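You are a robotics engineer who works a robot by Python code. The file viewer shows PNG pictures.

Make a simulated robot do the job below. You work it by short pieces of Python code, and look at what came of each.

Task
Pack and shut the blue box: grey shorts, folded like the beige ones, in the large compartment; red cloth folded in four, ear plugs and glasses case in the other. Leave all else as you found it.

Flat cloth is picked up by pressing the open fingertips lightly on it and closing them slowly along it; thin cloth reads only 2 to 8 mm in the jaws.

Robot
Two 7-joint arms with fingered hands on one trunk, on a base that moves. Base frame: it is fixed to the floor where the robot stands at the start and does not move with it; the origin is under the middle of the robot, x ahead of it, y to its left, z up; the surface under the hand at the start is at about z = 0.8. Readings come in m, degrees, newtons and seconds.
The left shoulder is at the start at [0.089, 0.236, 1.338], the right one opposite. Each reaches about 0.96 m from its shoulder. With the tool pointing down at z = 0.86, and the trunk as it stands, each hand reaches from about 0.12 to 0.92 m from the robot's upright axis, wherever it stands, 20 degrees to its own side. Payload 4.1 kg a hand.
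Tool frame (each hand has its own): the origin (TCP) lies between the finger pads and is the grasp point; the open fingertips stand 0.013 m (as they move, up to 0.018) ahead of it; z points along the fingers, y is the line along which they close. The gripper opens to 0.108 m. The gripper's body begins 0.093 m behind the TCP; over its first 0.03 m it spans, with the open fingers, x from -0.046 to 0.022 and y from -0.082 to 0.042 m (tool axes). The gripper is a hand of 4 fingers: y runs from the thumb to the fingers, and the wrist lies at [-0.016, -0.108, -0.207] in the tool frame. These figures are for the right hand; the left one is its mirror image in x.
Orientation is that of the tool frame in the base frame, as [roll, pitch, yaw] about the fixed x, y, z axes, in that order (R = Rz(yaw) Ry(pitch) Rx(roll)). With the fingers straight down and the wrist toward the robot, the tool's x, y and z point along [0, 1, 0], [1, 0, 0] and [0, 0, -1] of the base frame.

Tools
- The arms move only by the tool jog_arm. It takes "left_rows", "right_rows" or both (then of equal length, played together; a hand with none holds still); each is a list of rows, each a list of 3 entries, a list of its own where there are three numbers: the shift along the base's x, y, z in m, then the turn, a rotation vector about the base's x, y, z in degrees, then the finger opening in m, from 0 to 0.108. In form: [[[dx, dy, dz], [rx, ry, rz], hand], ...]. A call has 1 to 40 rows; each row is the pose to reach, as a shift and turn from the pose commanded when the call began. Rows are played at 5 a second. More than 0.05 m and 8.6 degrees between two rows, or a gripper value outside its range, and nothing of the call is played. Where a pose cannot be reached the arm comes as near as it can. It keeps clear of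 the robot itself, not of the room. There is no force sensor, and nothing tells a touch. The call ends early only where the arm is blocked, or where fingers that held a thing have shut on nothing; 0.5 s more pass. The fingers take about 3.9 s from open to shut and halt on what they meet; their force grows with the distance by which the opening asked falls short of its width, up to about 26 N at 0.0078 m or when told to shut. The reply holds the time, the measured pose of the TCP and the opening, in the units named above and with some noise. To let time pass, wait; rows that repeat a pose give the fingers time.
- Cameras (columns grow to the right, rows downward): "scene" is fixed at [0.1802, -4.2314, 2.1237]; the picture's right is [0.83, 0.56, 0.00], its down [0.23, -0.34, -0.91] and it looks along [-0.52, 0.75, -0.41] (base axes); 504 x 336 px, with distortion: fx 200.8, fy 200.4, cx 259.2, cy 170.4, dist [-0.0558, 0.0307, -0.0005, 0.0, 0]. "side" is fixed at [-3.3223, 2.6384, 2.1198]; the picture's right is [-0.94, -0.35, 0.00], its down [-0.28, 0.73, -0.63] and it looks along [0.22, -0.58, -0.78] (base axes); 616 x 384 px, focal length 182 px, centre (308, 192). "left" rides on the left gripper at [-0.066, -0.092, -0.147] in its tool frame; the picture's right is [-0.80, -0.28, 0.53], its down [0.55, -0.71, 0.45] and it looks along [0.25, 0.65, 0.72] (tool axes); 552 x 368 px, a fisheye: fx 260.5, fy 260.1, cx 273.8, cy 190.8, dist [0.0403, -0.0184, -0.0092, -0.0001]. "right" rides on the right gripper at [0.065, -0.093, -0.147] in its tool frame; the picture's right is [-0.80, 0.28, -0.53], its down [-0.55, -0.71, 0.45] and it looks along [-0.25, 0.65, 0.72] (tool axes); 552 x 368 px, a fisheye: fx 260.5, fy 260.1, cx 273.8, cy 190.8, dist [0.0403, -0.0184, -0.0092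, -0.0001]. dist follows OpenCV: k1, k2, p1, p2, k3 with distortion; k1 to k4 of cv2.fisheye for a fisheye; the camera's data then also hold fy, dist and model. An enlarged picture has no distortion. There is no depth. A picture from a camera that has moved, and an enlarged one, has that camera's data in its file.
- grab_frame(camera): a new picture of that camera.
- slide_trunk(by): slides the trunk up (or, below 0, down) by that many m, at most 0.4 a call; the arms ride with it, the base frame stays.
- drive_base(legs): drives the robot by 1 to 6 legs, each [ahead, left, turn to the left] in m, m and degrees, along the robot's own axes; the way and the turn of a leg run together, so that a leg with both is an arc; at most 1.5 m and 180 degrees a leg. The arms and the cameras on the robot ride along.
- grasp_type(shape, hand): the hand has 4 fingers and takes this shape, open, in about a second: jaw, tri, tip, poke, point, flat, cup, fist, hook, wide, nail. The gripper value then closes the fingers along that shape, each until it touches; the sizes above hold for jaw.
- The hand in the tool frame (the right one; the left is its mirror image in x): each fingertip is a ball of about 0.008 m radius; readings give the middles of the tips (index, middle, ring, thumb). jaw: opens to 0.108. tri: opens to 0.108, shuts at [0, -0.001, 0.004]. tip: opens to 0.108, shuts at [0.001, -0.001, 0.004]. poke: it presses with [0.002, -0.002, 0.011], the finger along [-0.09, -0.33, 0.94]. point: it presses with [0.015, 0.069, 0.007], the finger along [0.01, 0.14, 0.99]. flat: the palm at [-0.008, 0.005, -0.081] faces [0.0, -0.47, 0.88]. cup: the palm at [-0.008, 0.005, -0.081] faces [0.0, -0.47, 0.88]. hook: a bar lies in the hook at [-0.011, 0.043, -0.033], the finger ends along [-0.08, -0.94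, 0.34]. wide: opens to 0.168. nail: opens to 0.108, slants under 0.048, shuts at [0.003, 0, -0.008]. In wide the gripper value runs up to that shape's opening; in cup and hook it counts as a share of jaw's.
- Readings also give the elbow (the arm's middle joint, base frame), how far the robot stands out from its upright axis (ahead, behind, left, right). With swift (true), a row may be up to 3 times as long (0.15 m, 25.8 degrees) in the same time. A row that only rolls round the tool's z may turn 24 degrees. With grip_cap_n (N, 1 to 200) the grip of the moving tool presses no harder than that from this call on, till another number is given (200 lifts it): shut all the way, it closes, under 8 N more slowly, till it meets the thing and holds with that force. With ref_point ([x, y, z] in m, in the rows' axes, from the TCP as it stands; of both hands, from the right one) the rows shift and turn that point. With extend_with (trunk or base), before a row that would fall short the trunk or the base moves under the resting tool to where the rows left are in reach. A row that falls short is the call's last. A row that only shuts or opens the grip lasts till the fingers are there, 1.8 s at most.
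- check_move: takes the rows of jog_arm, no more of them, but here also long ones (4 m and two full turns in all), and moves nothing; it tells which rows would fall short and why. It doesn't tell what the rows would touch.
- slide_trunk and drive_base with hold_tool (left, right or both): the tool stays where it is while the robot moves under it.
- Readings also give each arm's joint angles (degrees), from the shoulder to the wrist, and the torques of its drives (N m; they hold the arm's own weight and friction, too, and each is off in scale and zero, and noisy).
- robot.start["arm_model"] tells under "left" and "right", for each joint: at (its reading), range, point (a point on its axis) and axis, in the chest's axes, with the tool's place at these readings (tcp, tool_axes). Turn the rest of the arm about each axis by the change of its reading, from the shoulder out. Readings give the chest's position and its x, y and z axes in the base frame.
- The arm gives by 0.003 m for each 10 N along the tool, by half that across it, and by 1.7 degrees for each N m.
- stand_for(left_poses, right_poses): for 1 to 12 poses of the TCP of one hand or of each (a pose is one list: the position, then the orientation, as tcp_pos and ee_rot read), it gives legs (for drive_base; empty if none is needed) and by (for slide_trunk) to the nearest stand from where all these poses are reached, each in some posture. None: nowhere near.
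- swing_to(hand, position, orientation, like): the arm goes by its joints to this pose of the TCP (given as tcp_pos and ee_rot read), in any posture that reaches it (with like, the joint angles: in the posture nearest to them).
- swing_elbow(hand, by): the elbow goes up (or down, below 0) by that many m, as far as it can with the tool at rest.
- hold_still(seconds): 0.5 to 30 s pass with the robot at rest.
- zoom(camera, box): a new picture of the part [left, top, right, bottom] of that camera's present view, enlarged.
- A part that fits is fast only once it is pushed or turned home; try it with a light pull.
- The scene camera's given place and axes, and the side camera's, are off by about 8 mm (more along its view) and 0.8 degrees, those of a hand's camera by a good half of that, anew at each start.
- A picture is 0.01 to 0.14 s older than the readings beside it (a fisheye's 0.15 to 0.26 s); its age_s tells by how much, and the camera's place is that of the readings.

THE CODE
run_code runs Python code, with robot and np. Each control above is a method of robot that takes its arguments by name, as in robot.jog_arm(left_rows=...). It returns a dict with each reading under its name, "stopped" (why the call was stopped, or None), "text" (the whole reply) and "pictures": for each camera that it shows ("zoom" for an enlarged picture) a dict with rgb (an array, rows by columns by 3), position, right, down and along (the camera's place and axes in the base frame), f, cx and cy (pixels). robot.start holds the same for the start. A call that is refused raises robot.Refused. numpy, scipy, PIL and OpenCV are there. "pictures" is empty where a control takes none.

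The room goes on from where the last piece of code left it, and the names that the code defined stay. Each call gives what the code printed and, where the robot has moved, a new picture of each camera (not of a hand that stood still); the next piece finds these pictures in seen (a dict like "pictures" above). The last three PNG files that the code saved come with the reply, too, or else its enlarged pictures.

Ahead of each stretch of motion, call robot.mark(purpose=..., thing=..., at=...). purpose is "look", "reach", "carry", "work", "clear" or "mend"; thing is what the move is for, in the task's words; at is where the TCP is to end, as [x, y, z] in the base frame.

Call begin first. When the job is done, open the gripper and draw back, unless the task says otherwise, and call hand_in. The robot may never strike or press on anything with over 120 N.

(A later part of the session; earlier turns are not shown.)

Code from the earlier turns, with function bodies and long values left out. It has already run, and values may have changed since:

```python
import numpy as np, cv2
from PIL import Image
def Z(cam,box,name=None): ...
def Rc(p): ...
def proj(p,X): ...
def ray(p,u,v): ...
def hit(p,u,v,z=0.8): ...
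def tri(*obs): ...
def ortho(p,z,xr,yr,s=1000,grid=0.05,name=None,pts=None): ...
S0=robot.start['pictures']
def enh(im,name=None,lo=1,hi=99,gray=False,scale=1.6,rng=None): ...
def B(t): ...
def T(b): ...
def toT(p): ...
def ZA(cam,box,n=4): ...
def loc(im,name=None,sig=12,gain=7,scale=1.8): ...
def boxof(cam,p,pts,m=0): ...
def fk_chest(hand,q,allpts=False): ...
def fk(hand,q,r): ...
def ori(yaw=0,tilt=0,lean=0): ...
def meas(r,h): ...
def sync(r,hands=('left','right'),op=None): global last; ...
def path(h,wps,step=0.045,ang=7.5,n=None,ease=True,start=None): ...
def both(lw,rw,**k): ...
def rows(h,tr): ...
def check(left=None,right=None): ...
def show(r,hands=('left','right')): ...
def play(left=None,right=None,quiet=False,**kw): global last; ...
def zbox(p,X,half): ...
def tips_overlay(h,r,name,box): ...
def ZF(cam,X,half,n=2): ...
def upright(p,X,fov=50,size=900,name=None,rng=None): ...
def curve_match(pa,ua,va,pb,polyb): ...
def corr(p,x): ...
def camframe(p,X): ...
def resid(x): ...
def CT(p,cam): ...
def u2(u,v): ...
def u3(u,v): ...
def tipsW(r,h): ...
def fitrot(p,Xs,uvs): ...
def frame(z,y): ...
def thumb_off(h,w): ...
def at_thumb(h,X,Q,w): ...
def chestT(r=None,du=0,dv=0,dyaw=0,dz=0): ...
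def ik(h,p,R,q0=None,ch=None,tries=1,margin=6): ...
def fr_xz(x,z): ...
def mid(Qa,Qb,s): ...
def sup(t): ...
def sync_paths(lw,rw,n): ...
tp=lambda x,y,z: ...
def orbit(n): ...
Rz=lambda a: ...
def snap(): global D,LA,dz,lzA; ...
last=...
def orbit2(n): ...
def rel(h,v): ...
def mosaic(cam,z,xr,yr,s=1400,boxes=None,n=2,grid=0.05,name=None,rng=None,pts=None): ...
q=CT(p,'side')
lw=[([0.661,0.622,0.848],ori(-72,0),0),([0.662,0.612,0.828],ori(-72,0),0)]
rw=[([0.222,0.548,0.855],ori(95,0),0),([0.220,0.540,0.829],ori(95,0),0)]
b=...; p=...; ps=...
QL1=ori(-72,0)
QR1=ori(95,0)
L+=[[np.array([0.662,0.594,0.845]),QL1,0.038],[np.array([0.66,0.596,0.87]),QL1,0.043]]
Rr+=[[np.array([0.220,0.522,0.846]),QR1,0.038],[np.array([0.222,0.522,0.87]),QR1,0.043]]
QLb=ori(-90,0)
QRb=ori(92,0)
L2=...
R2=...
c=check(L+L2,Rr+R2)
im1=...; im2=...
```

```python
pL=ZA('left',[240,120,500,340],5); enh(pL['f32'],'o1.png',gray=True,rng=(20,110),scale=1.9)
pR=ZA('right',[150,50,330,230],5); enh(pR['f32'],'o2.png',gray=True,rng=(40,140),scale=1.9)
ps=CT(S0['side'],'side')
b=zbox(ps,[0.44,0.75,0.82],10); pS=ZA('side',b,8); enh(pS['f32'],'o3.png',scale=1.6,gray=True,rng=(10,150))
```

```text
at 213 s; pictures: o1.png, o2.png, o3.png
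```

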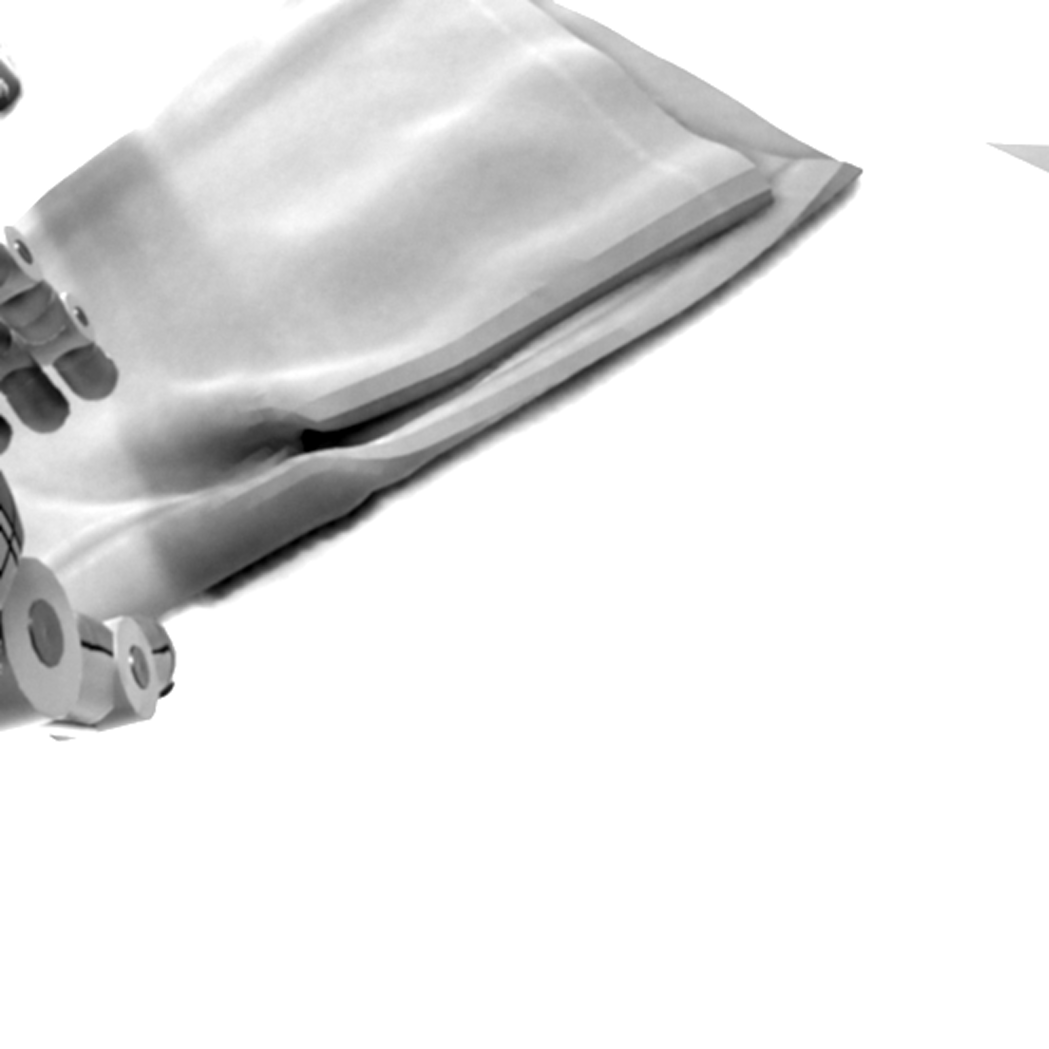

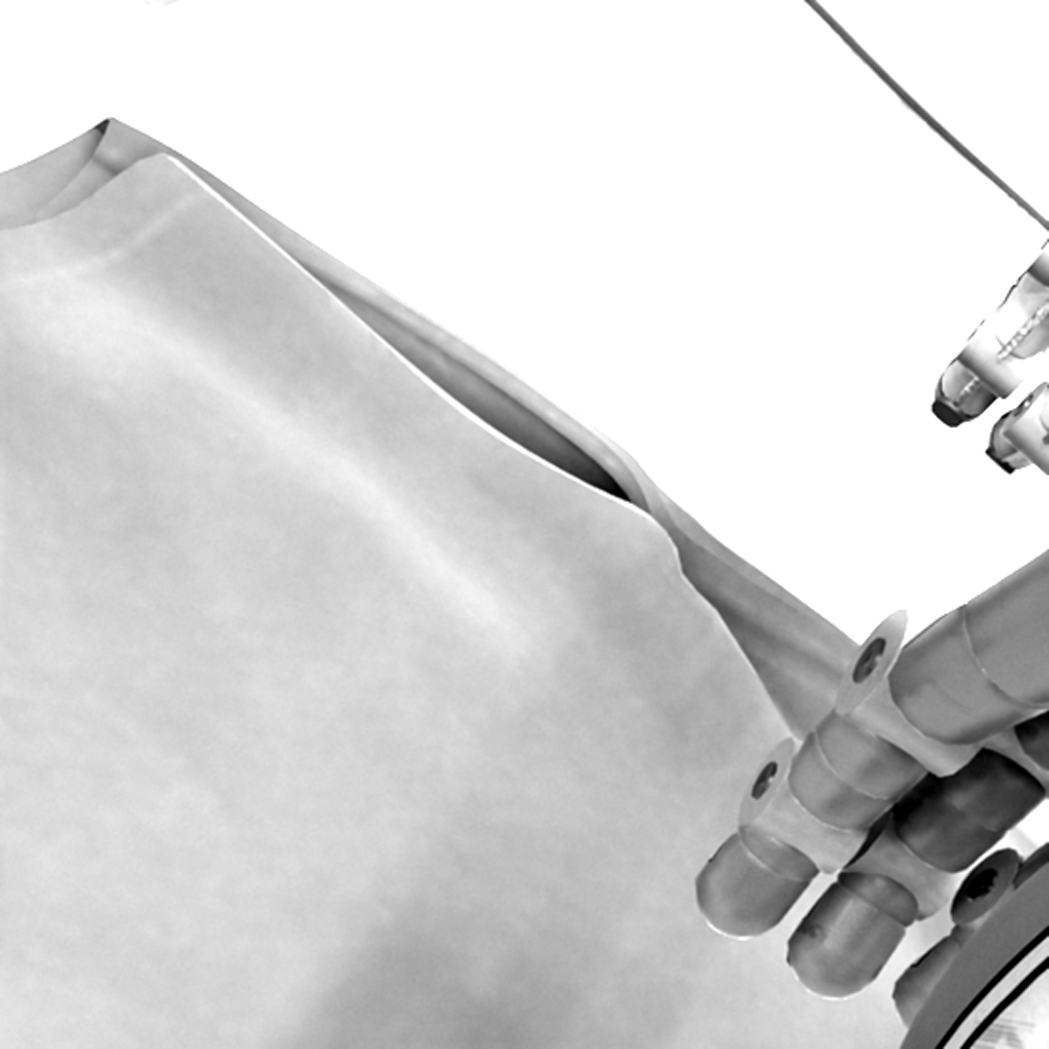

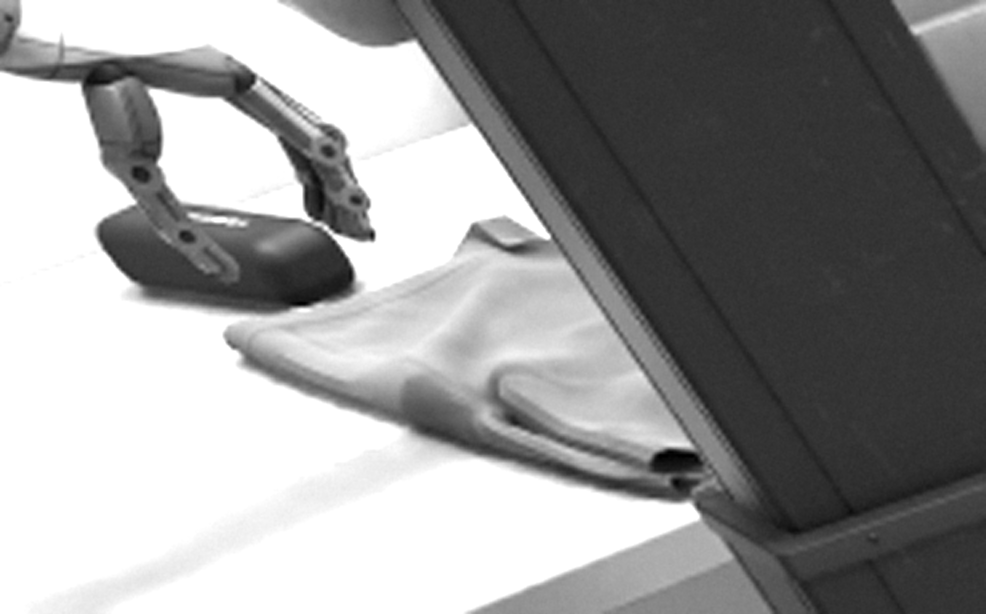

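```python
robot.mark(purpose='reach',thing='grey shorts, centre fold at mid-length',at=B([0.445,0.769,0.813]).tolist())
QLb=ori(-90,3); 
L=path('left',[([0.445,0.776,0.865],QLb,0.055),([0.445,0.770,0.83],QLb,0.055),([0.445,0.770,0.8135],QLb,0.055)],n=5)
L+=[L[-1]]
for i in range(1,11):
    w=max(0,0.055-0.0055*i); L.append([np.array([0.445,0.770,0.813]),QLb,w])
L+=[L[-1]]*2
Rr=path('right',[([0.445,0.545,0.88],QRb,0.06)],n=5)
c=check(L,Rr+[Rr[-1]]*(len(L)-5))
if 'every row' in c['text']:
    r=play(L,Rr)
    pL=ZA('left',[210,170,390,330],4); enh(pL['f32'],'o1.png',gray=True,rng=(20,110),scale=1.7)
    im1,_=mosaic('right',0.812,(0.15,0.75),(0.42,0.92),s=1500,boxes=[[120,80,360,340],[280,200,480,368]],rng=(30,150),name='o2.png')
```

```text
CHECK every row is in reach
left fingertips at the last pose, as now bent (base frame): [[0.522, 0.672, 0.811], [0.54, 0.67, 0.811], [0.559, 0.668, 0.815], [0.544, 0.746, 0.808]]
right fingertips at the last pose, as now bent (base frame): [[0.502, 0.524, 0.877], [0.521, 0.522, 0.877], [0.539, 0.522, 0.881], [0.509, 0.448, 0.878]]
left T [0.4459 0.7673 0.8156] err [ 0.0009 -0.0027  0.0026] rot err 0.5 w 0.0115 q [65.0, 47.8, -115.2, 94.9, -19.8, 3.3, 81.1] tq [16.87, 8.16, 5.17, 1.81, 0.04, 0.05, 0.02] elbow [0.4  1.14 1.24]
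right T [0.4443 0.5446 0.8805] err [-0.0007 -0.0004  0.0005] rot err 0.2 w 0.0589 q [90.9, 42.3, -142.0, 96.9, 25.3, 22.8, 35.9] tq [25.26, 9.98, 6.05, -0.82, -0.08, 1.06, 0.02] elbow [0.31 0.32 1.37]
t 217.6 stopped None
at 218 s; pictures: scene, right, left, side, o1.png, o2.png
```

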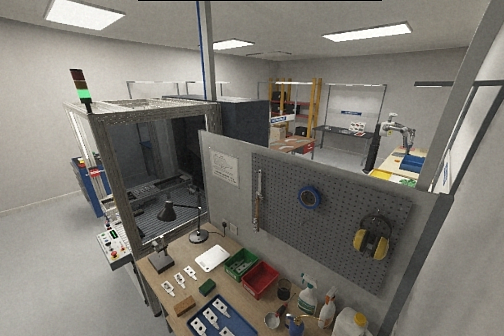

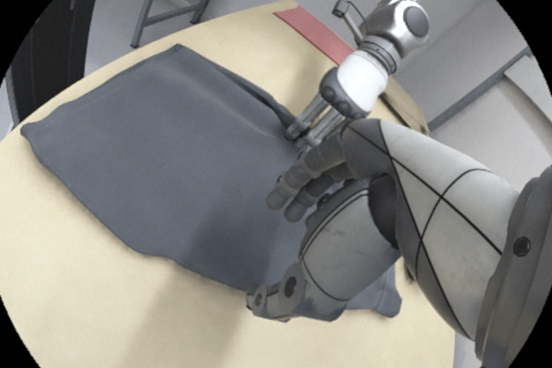

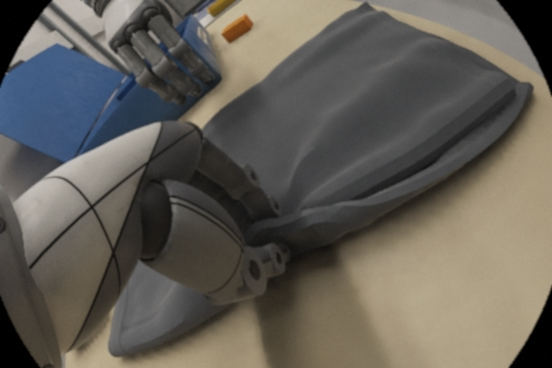

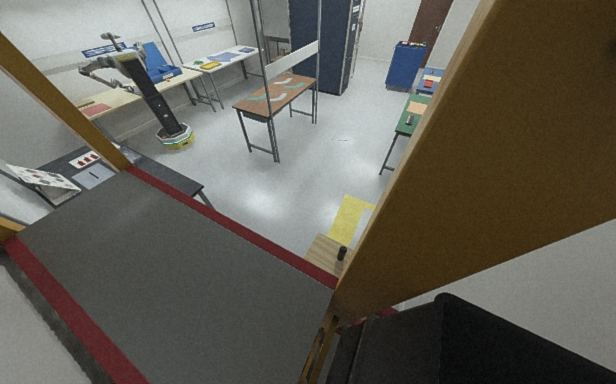

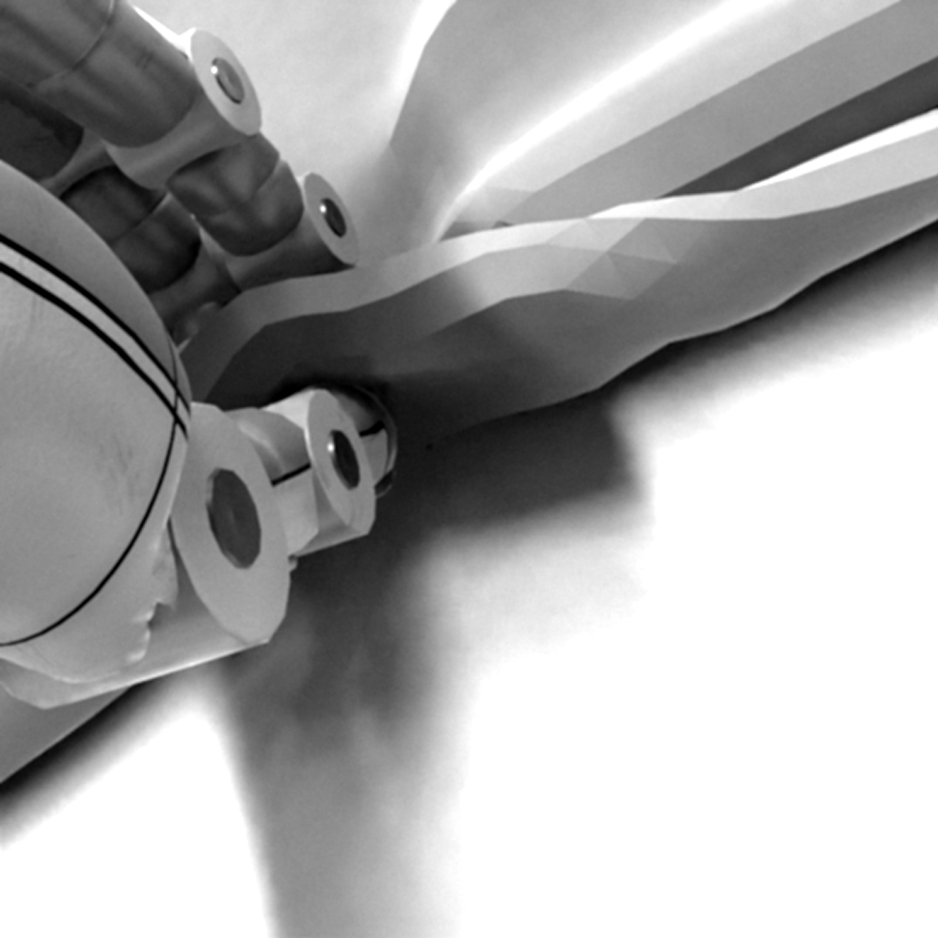

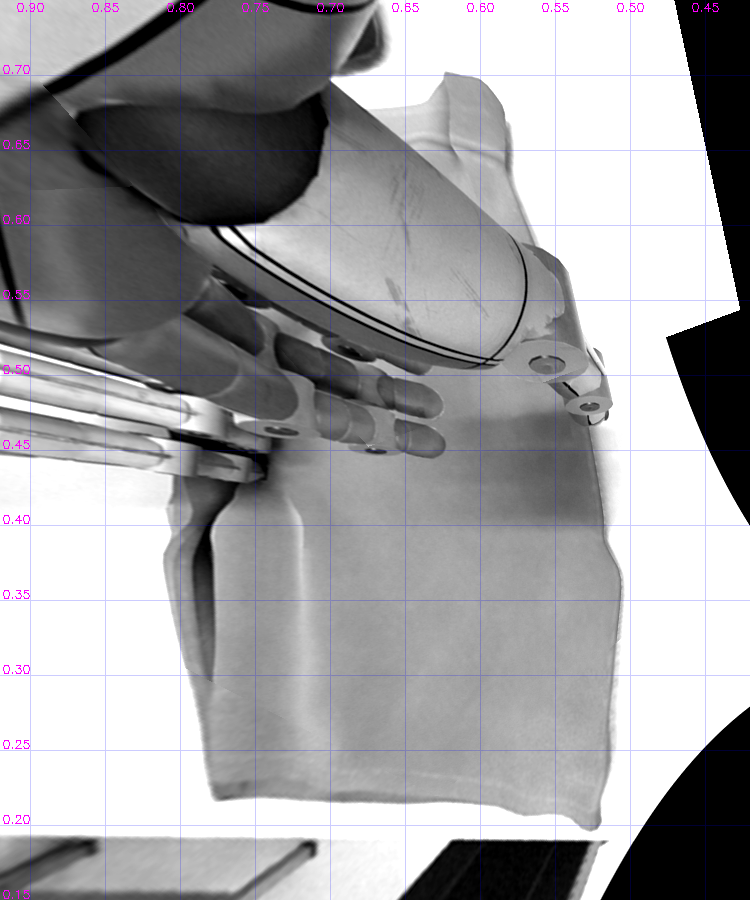

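```python
robot.mark(purpose='work',thing='grey shorts: even the two halves',at=B([0.445,0.80,0.826]).tolist())
L=[[np.array([0.445,v,z]),QLb,0] for v,z in ((0.772,0.818),(0.78,0.823),(0.79,0.826),(0.798,0.826),(0.801,0.826))]
r=play(L)
im1,_=mosaic('right',0.812,(0.15,0.75),(0.42,0.92),s=1500,boxes=[[120,80,360,340],[280,200,480,368]],rng=(30,150))
im2,_=mosaic('left',0.812,(0.15,0.75),(0.42,0.92),s=1500,boxes=[[200,0,552,300]],rng=(30,130))
Image.fromarray(np.hstack([im1,im2])).save('o1.png')
ps=CT(S0['scene'],'scene')
b=zbox(ps,[0.35,0.6,0.82],8); p=ZA('scene',b,6); enh(p['f32'],'o2.png',scale=2,gray=True,rng=(10,170))
```

```text
left T [0.4456 0.7994 0.8263] err [ 0.0006 -0.0016  0.0003] rot err 0.2 w 0.0069 q [64.8, 52.5, -115.1, 97.5, -20.6, 4.8, 79.8] tq [19.65, 8.21, 7.29, 1.88, 0.22, 0.23, 0.01] elbow [0.39 1.16 1.25]
t 219.1 stopped None
at 219 s; pictures: scene, left, side, o1.png, o2.png
```

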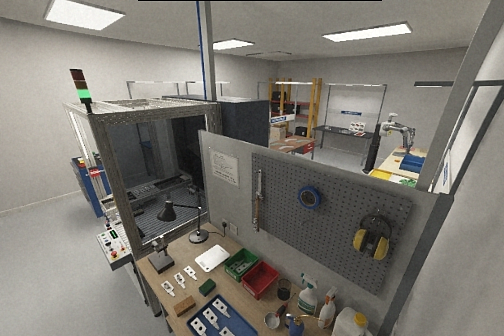

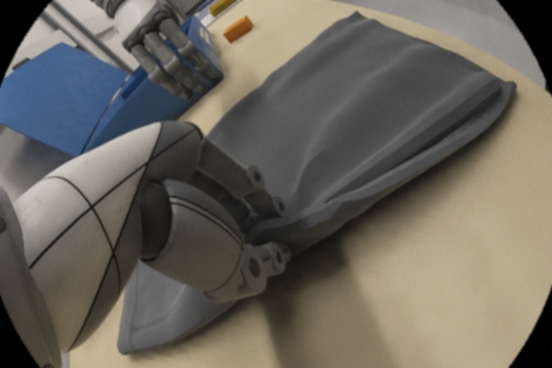

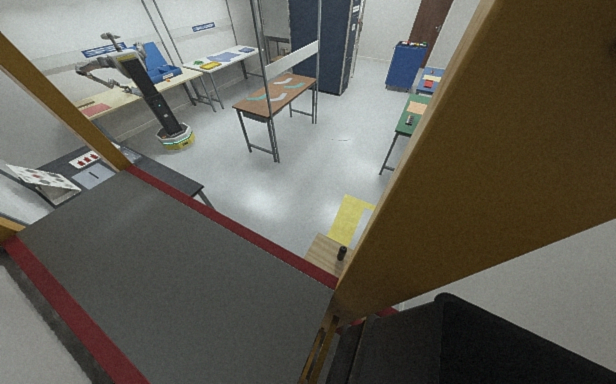

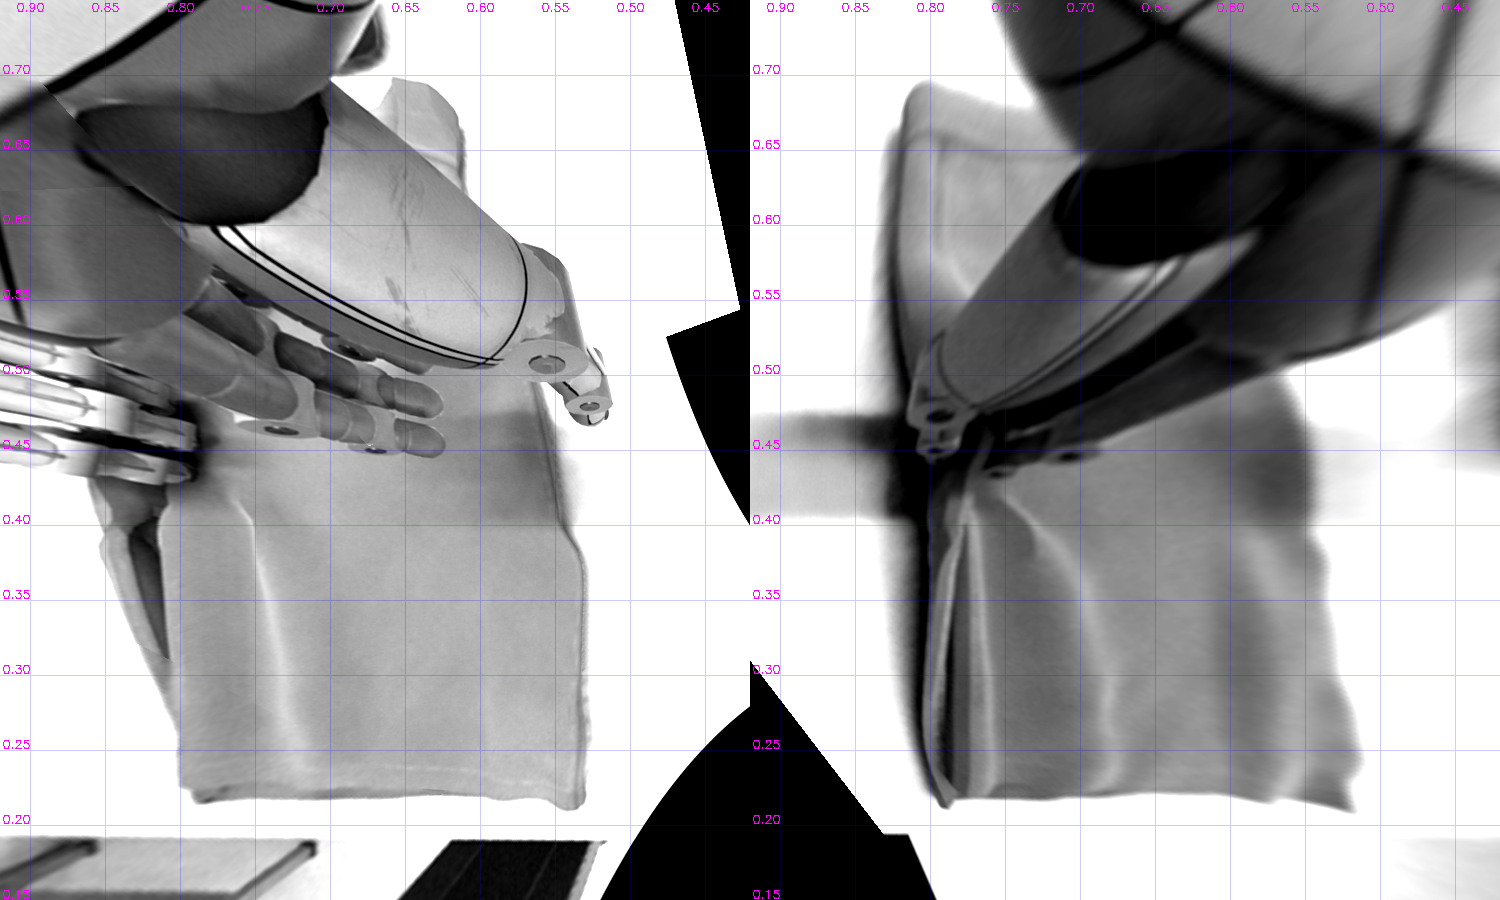

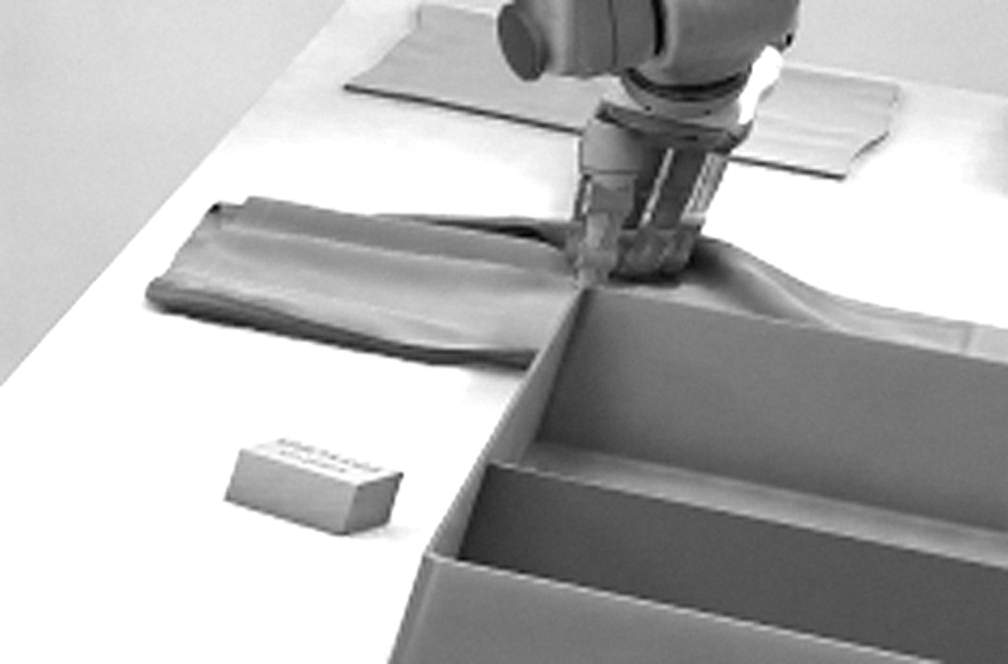

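```python
pR=ZA('right',[20,100,300,330],5); enh(pR['f32'],'o1.png',gray=True,rng=(40,200),scale=1.9)
pR2=ZA('right',[140,200,280,320],5); enh(pR2['f32'],'o2.png',gray=True,rng=(40,200),scale=1.6)
```

```text
at 219 s; pictures: o1.png, o2.png
```

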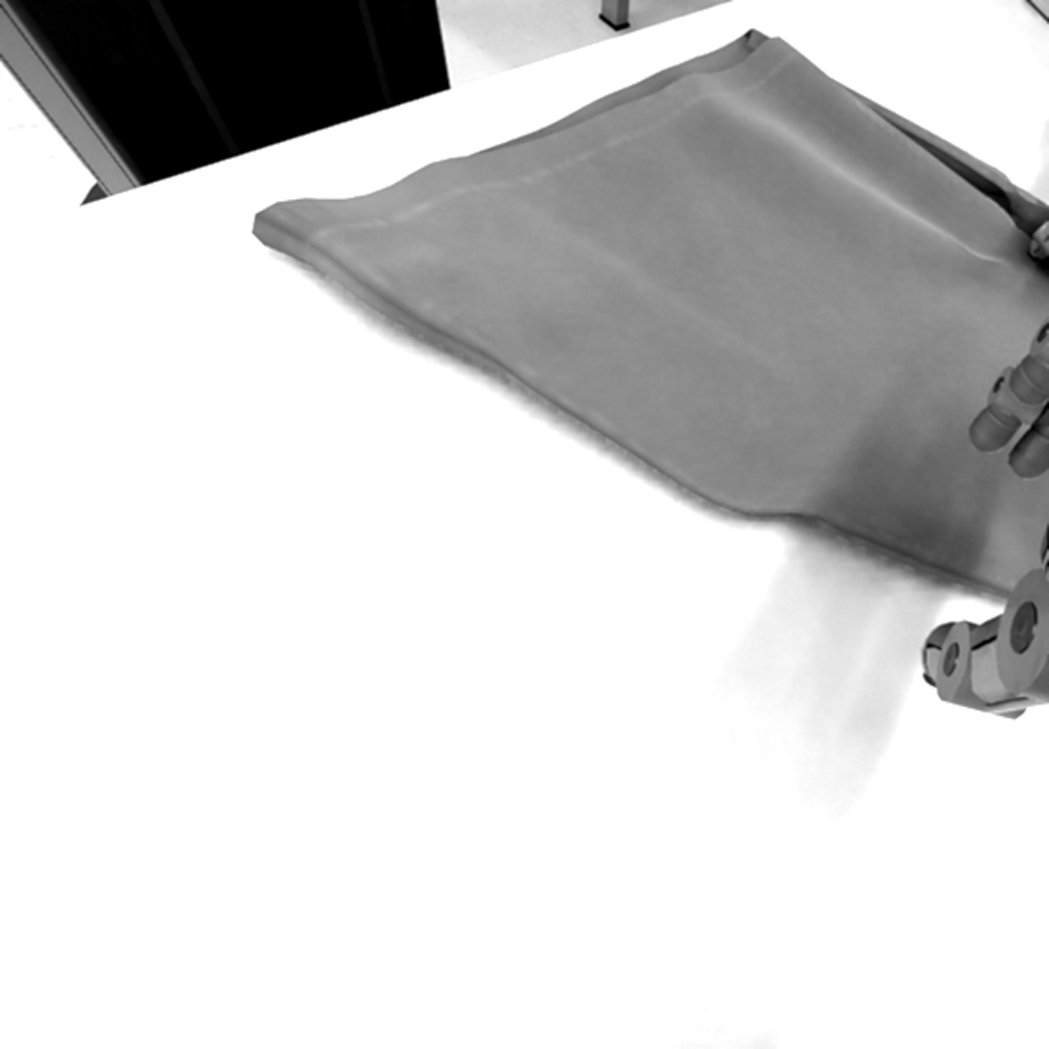

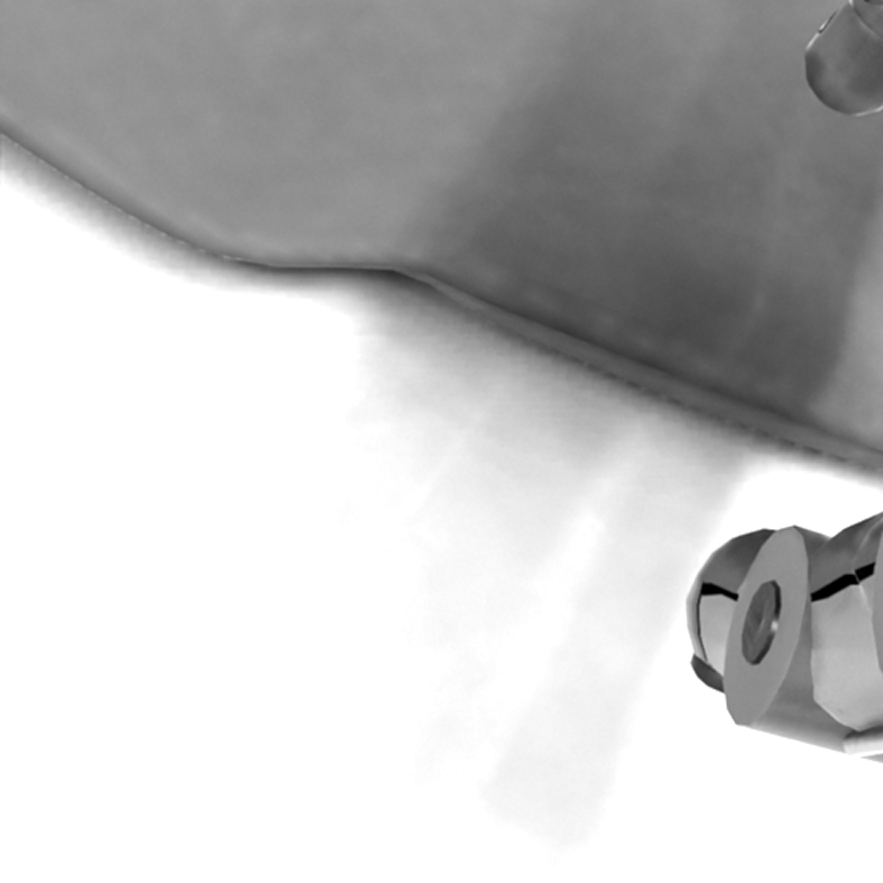

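```python
robot.mark(purpose='reach',thing='grey shorts, outer edges at mid-length',at=B([0.445,0.612,0.813]).tolist())
QRb=ori(92,4)
Rr=path('right',[([0.445,0.575,0.855],QRb,0.075),([0.445,0.5865,0.826],QRb,0.079),([0.445,0.5865,0.8135],QRb,0.079)],n=6)
Rr+=[Rr[-1]]
n=15
for i in range(1,n+1):
    w=max(0,0.079-0.0055*i); s=(0.079-w)/0.079
    Rr.append([np.array([0.445,0.5865+0.029*s,0.8135-0.001*s]),QRb,w])
Rr+=[Rr[-1]]*2
c=check(None,Rr)
if 'every row' in c['text']:
    r=play(None,Rr)
    pR=ZA('right',[170,170,370,340],4); enh(pR['f32'],'o1.png',gray=True,rng=(20,150),scale=1.7)
    ps=CT(S0['scene'],'scene')
    b=zbox(ps,[0.35,0.6,0.82],8); p=ZA('scene',b,6); enh(p['f32'],'o2.png',scale=2,gray=True,rng=(10,170))
```

```text
CHECK every row is in reach
right fingertips at the last pose, as now bent (base frame): [[0.511, 0.594, 0.812], [0.53, 0.593, 0.812], [0.548, 0.592, 0.816], [0.517, 0.519, 0.807]]
right T [0.4446 0.615  0.8146] err [-0.0004 -0.0005  0.0021] rot err 0.4 w 0.0092 q [80.1, 34.7, -134.2, 89.0, 27.6, 20.3, 34.0] tq [22.6, 9.09, 5.28, 0.06, -0.25, 0.53, -0.1] elbow [0.32 0.34 1.29]
t 224.6 stopped None
at 225 s; pictures: scene, right, side, o1.png, o2.png
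```

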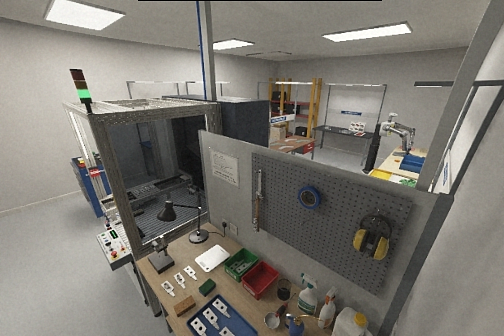

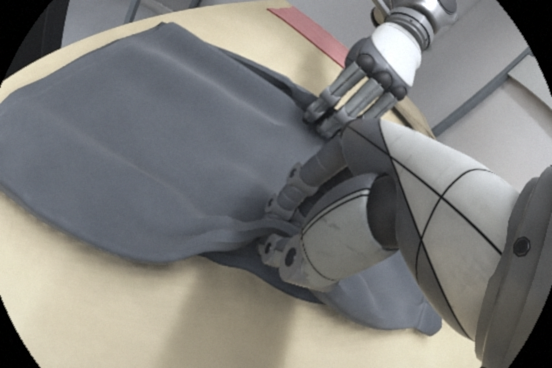

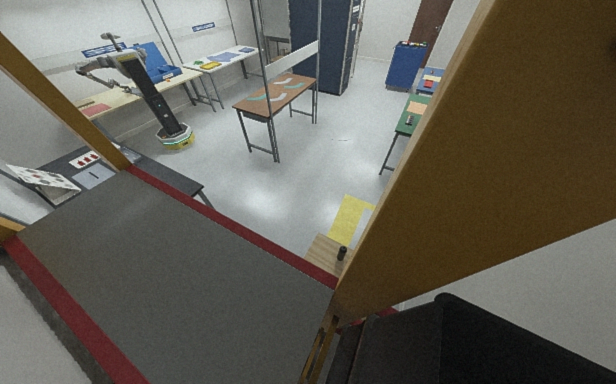

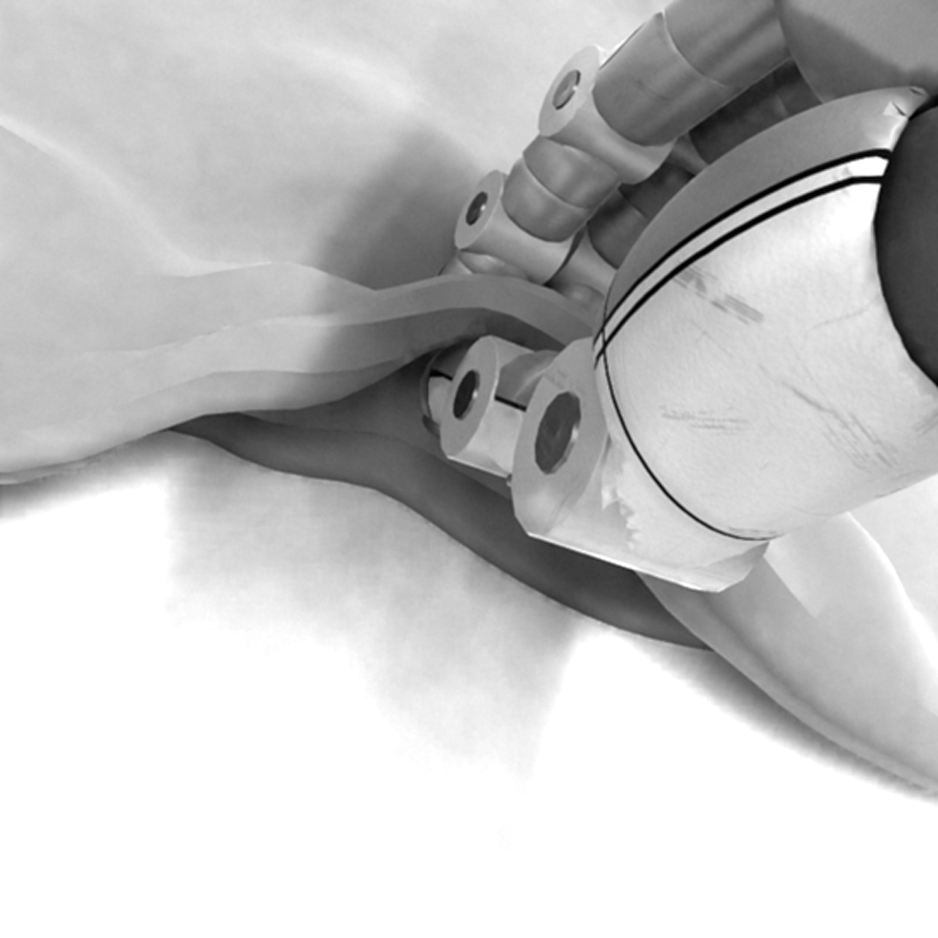

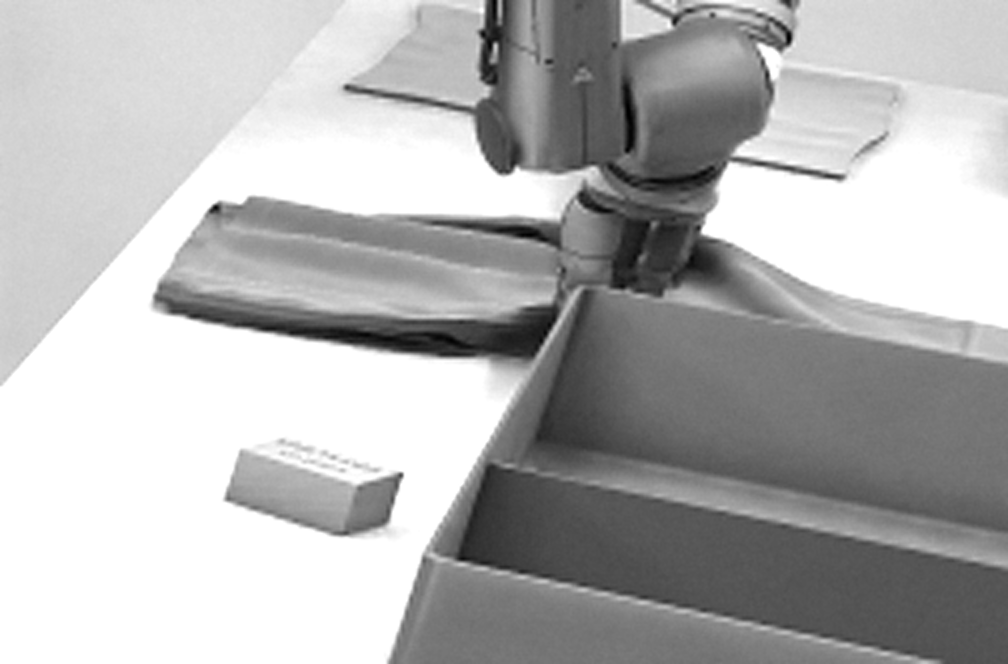

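```python
im1,_=mosaic('right',0.804,(0.30,0.62),(0.50,0.72),s=3000,boxes=[[170,170,370,340],[60,150,260,320]],n=4,grid=0.02,rng=(20,150),name='o1.png',pts=[T(t) for t in tipsW(last,'right')])
print([T(t).round(4) for t in tipsW(last,'right')])
pR=ZA('right',[225,205,305,285],6); enh(pR['f32'],'o2.png',gray=True,rng=(20,110),scale=1.7)
```

```text
[array([0.4366, 0.6272, 0.8118]), array([0.4541, 0.6266, 0.8126]), array([0.4719, 0.6256, 0.8151]), array([0.4424, 0.6119, 0.8142])]
at 225 s; pictures: o1.png, o2.png
```

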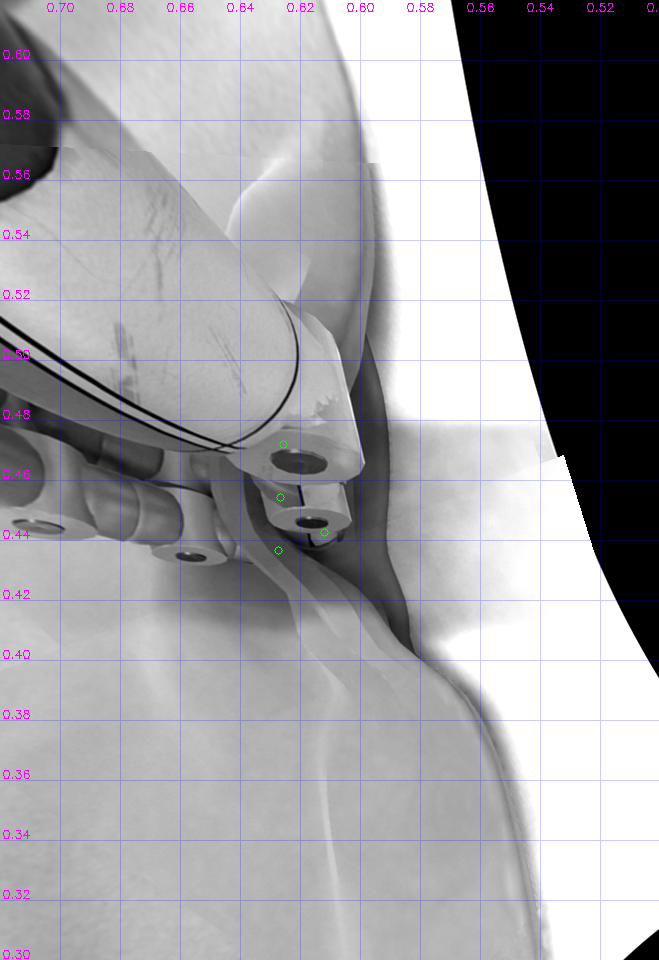

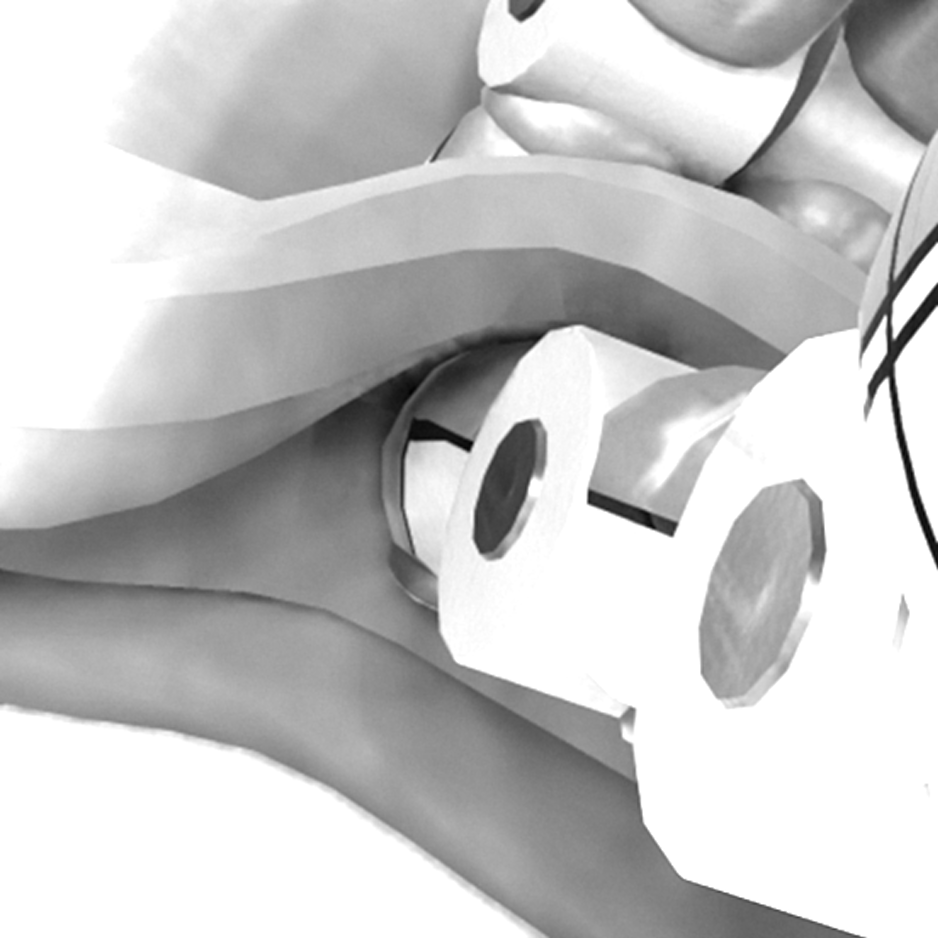

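```python
for w in (0,0.01,0.03,0.05,0.08): print(w,thumb_off('right',w))
print(last['right_fingertips'])
robot.mark(purpose='mend',thing='grey shorts: draw the lower leg edge out for a new pinch',at=B([0.445,0.60,0.816]).tolist())
Rr=[]
for w,tl,v,z in ((0.012,7,0.608,0.811),(0.017,10,0.606,0.8085),(0.0225,12,0.602,0.807),(0.028,13,0.595,0.807),(0.0335,13,0.587,0.807),(0.039,13,0.579,0.807),(0.0445,13,0.571,0.807),(0.047,13,0.567,0.807)):
    Rr.append(at_thumb('right',[0.444,v,z],ori(92,tl),w))
print([np.round(x[0],4) for x in Rr])
c=check(None,Rr)
if 'every row' in c['text']:
    r=play(None,Rr)
    print([T(t).round(4) for t in tipsW(last,'right')])
    im1,_=mosaic('right',0.804,(0.20,0.70),(0.48,0.72),s=2000,boxes=[[170,170,370,340],[60,150,260,320]],n=4,grid=0.02,rng=(20,150),name='o1.png',pts=[T(t) for t in tipsW(last,'right')])
    pR=ZA('right',[170,170,370,340],4); enh(pR['f32'],'o2.png',gray=True,rng=(20,150),scale=1.7)
```

```text
0 [ 0.001  -0.0075  0.003 ]
0.01 [ 0.00035 -0.0125   0.003  ]
0.03 [-0.00095 -0.0225   0.003  ]
0.05 [-0.00239412 -0.0325      0.003     ]
0.08 [-0.00477647 -0.0475      0.003     ]
[[0.0076, 0.0122, 0.0038], [-0.0099, 0.0112, 0.0028], [-0.0277, 0.0098, 0.0001], [0.0023, -0.003, 0.0002]]
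[array([0.4438, 0.621 , 0.8156]), array([0.4434, 0.6212, 0.8142]), array([0.4429, 0.6197, 0.8138]), array([0.4425, 0.6152, 0.8148]), array([0.442 , 0.6099, 0.8154]), array([0.4416, 0.6046, 0.816 ]), array([0.4411, 0.5992, 0.8166]), array([0.4408, 0.5964, 0.8169])]
CHECK every row is in reach
right fingertips at the last pose, as now bent (base frame): [[0.503, 0.551, 0.816], [0.521, 0.549, 0.817], [0.539, 0.544, 0.82], [0.508, 0.535, 0.817]]
right T [0.4411 0.5981 0.8209] err [0.0003 0.0017 0.004 ] rot err 0.2 w 0.0499 q [75.6, 39.0, -131.3, 86.1, 26.8, 30.0, 29.9] tq [21.71, 13.08, 3.17, -0.71, -0.33, -0.68, -0.05] elbow [0.3  0.31 1.27]
t 226.7 stopped None
[array([0.4303, 0.6283, 0.8235]), array([0.4497, 0.6292, 0.8243]), array([0.4676, 0.6303, 0.8282]), array([0.4449, 0.5645, 0.8122])]
at 227 s; pictures: scene, right, side, o1.png, o2.png
```

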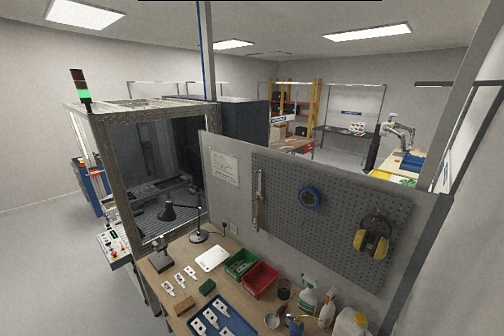

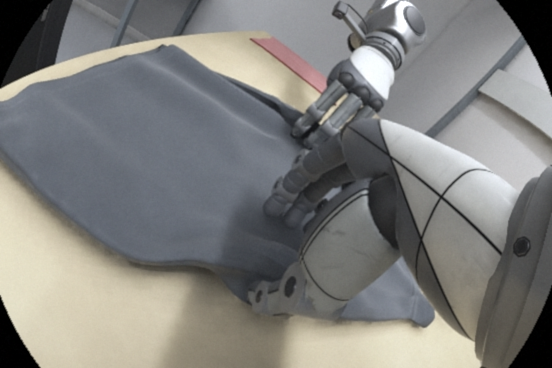

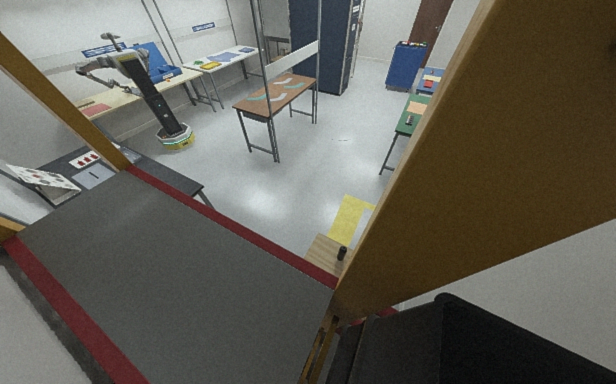

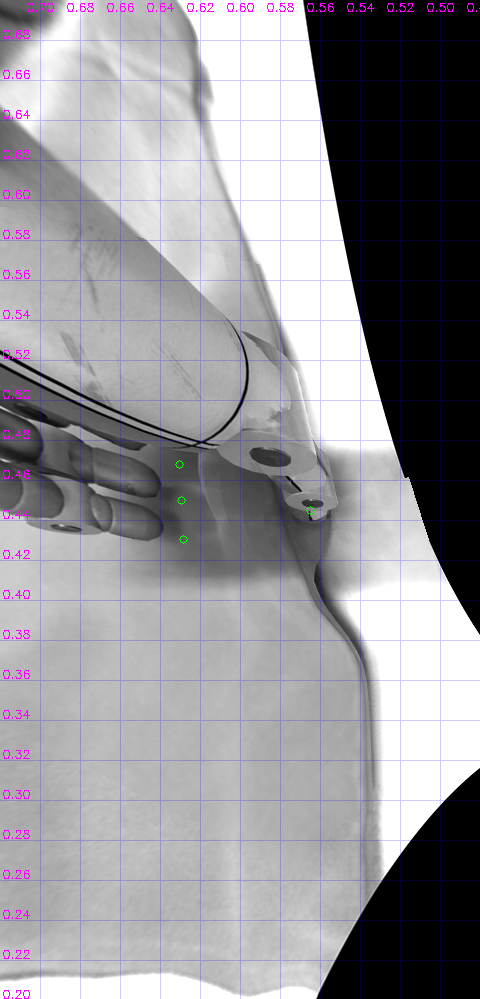

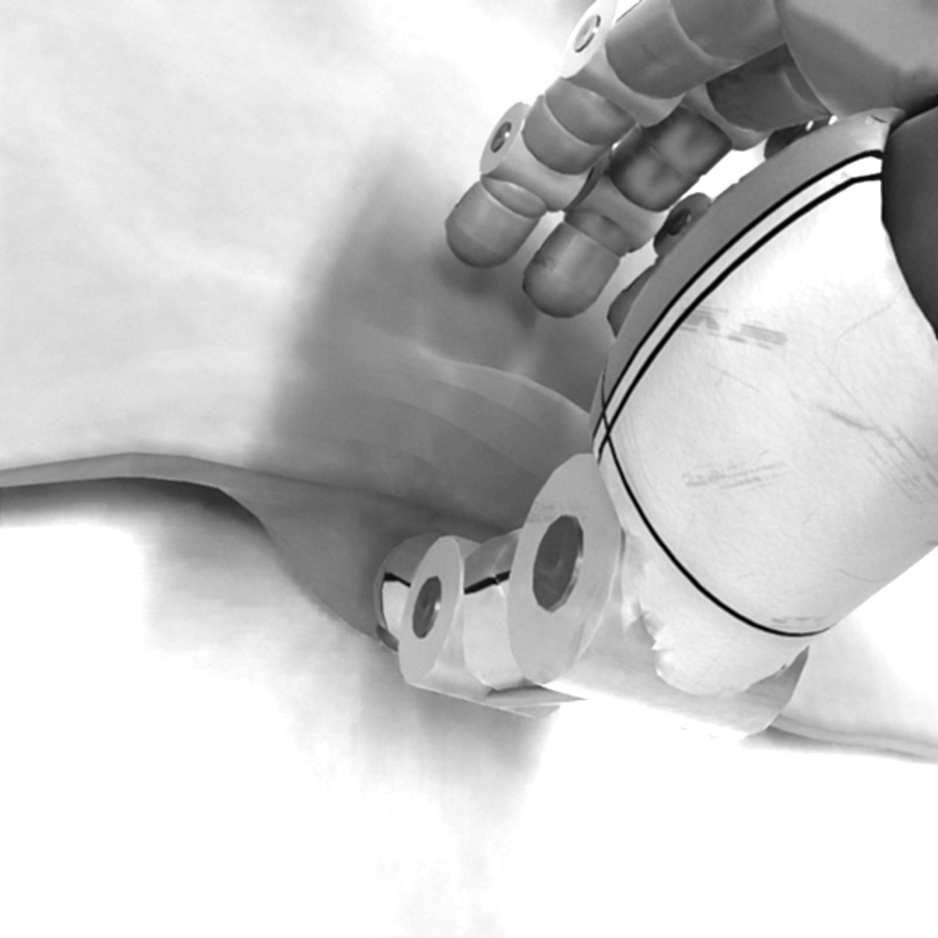

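```python
pR=ZA('right',[170,235,270,335],8); loc(pR['f32'],'o1.png',sig=8,gain=6,scale=1.8)
pR=ZA('right',[290,260,450,368],8); enh(pR['f32'],'o2.png',gray=True,rng=(50,170),scale=1.8)
ps=CT(S0['scene'],'scene')
b=zbox(ps,[0.33,0.57,0.81],6); p=ZA('scene',b,10); enh(p['f32'],'o3.png',scale=2,gray=True,rng=(10,170))
```

```text
at 227 s; pictures: o1.png, o2.png, o3.png
```

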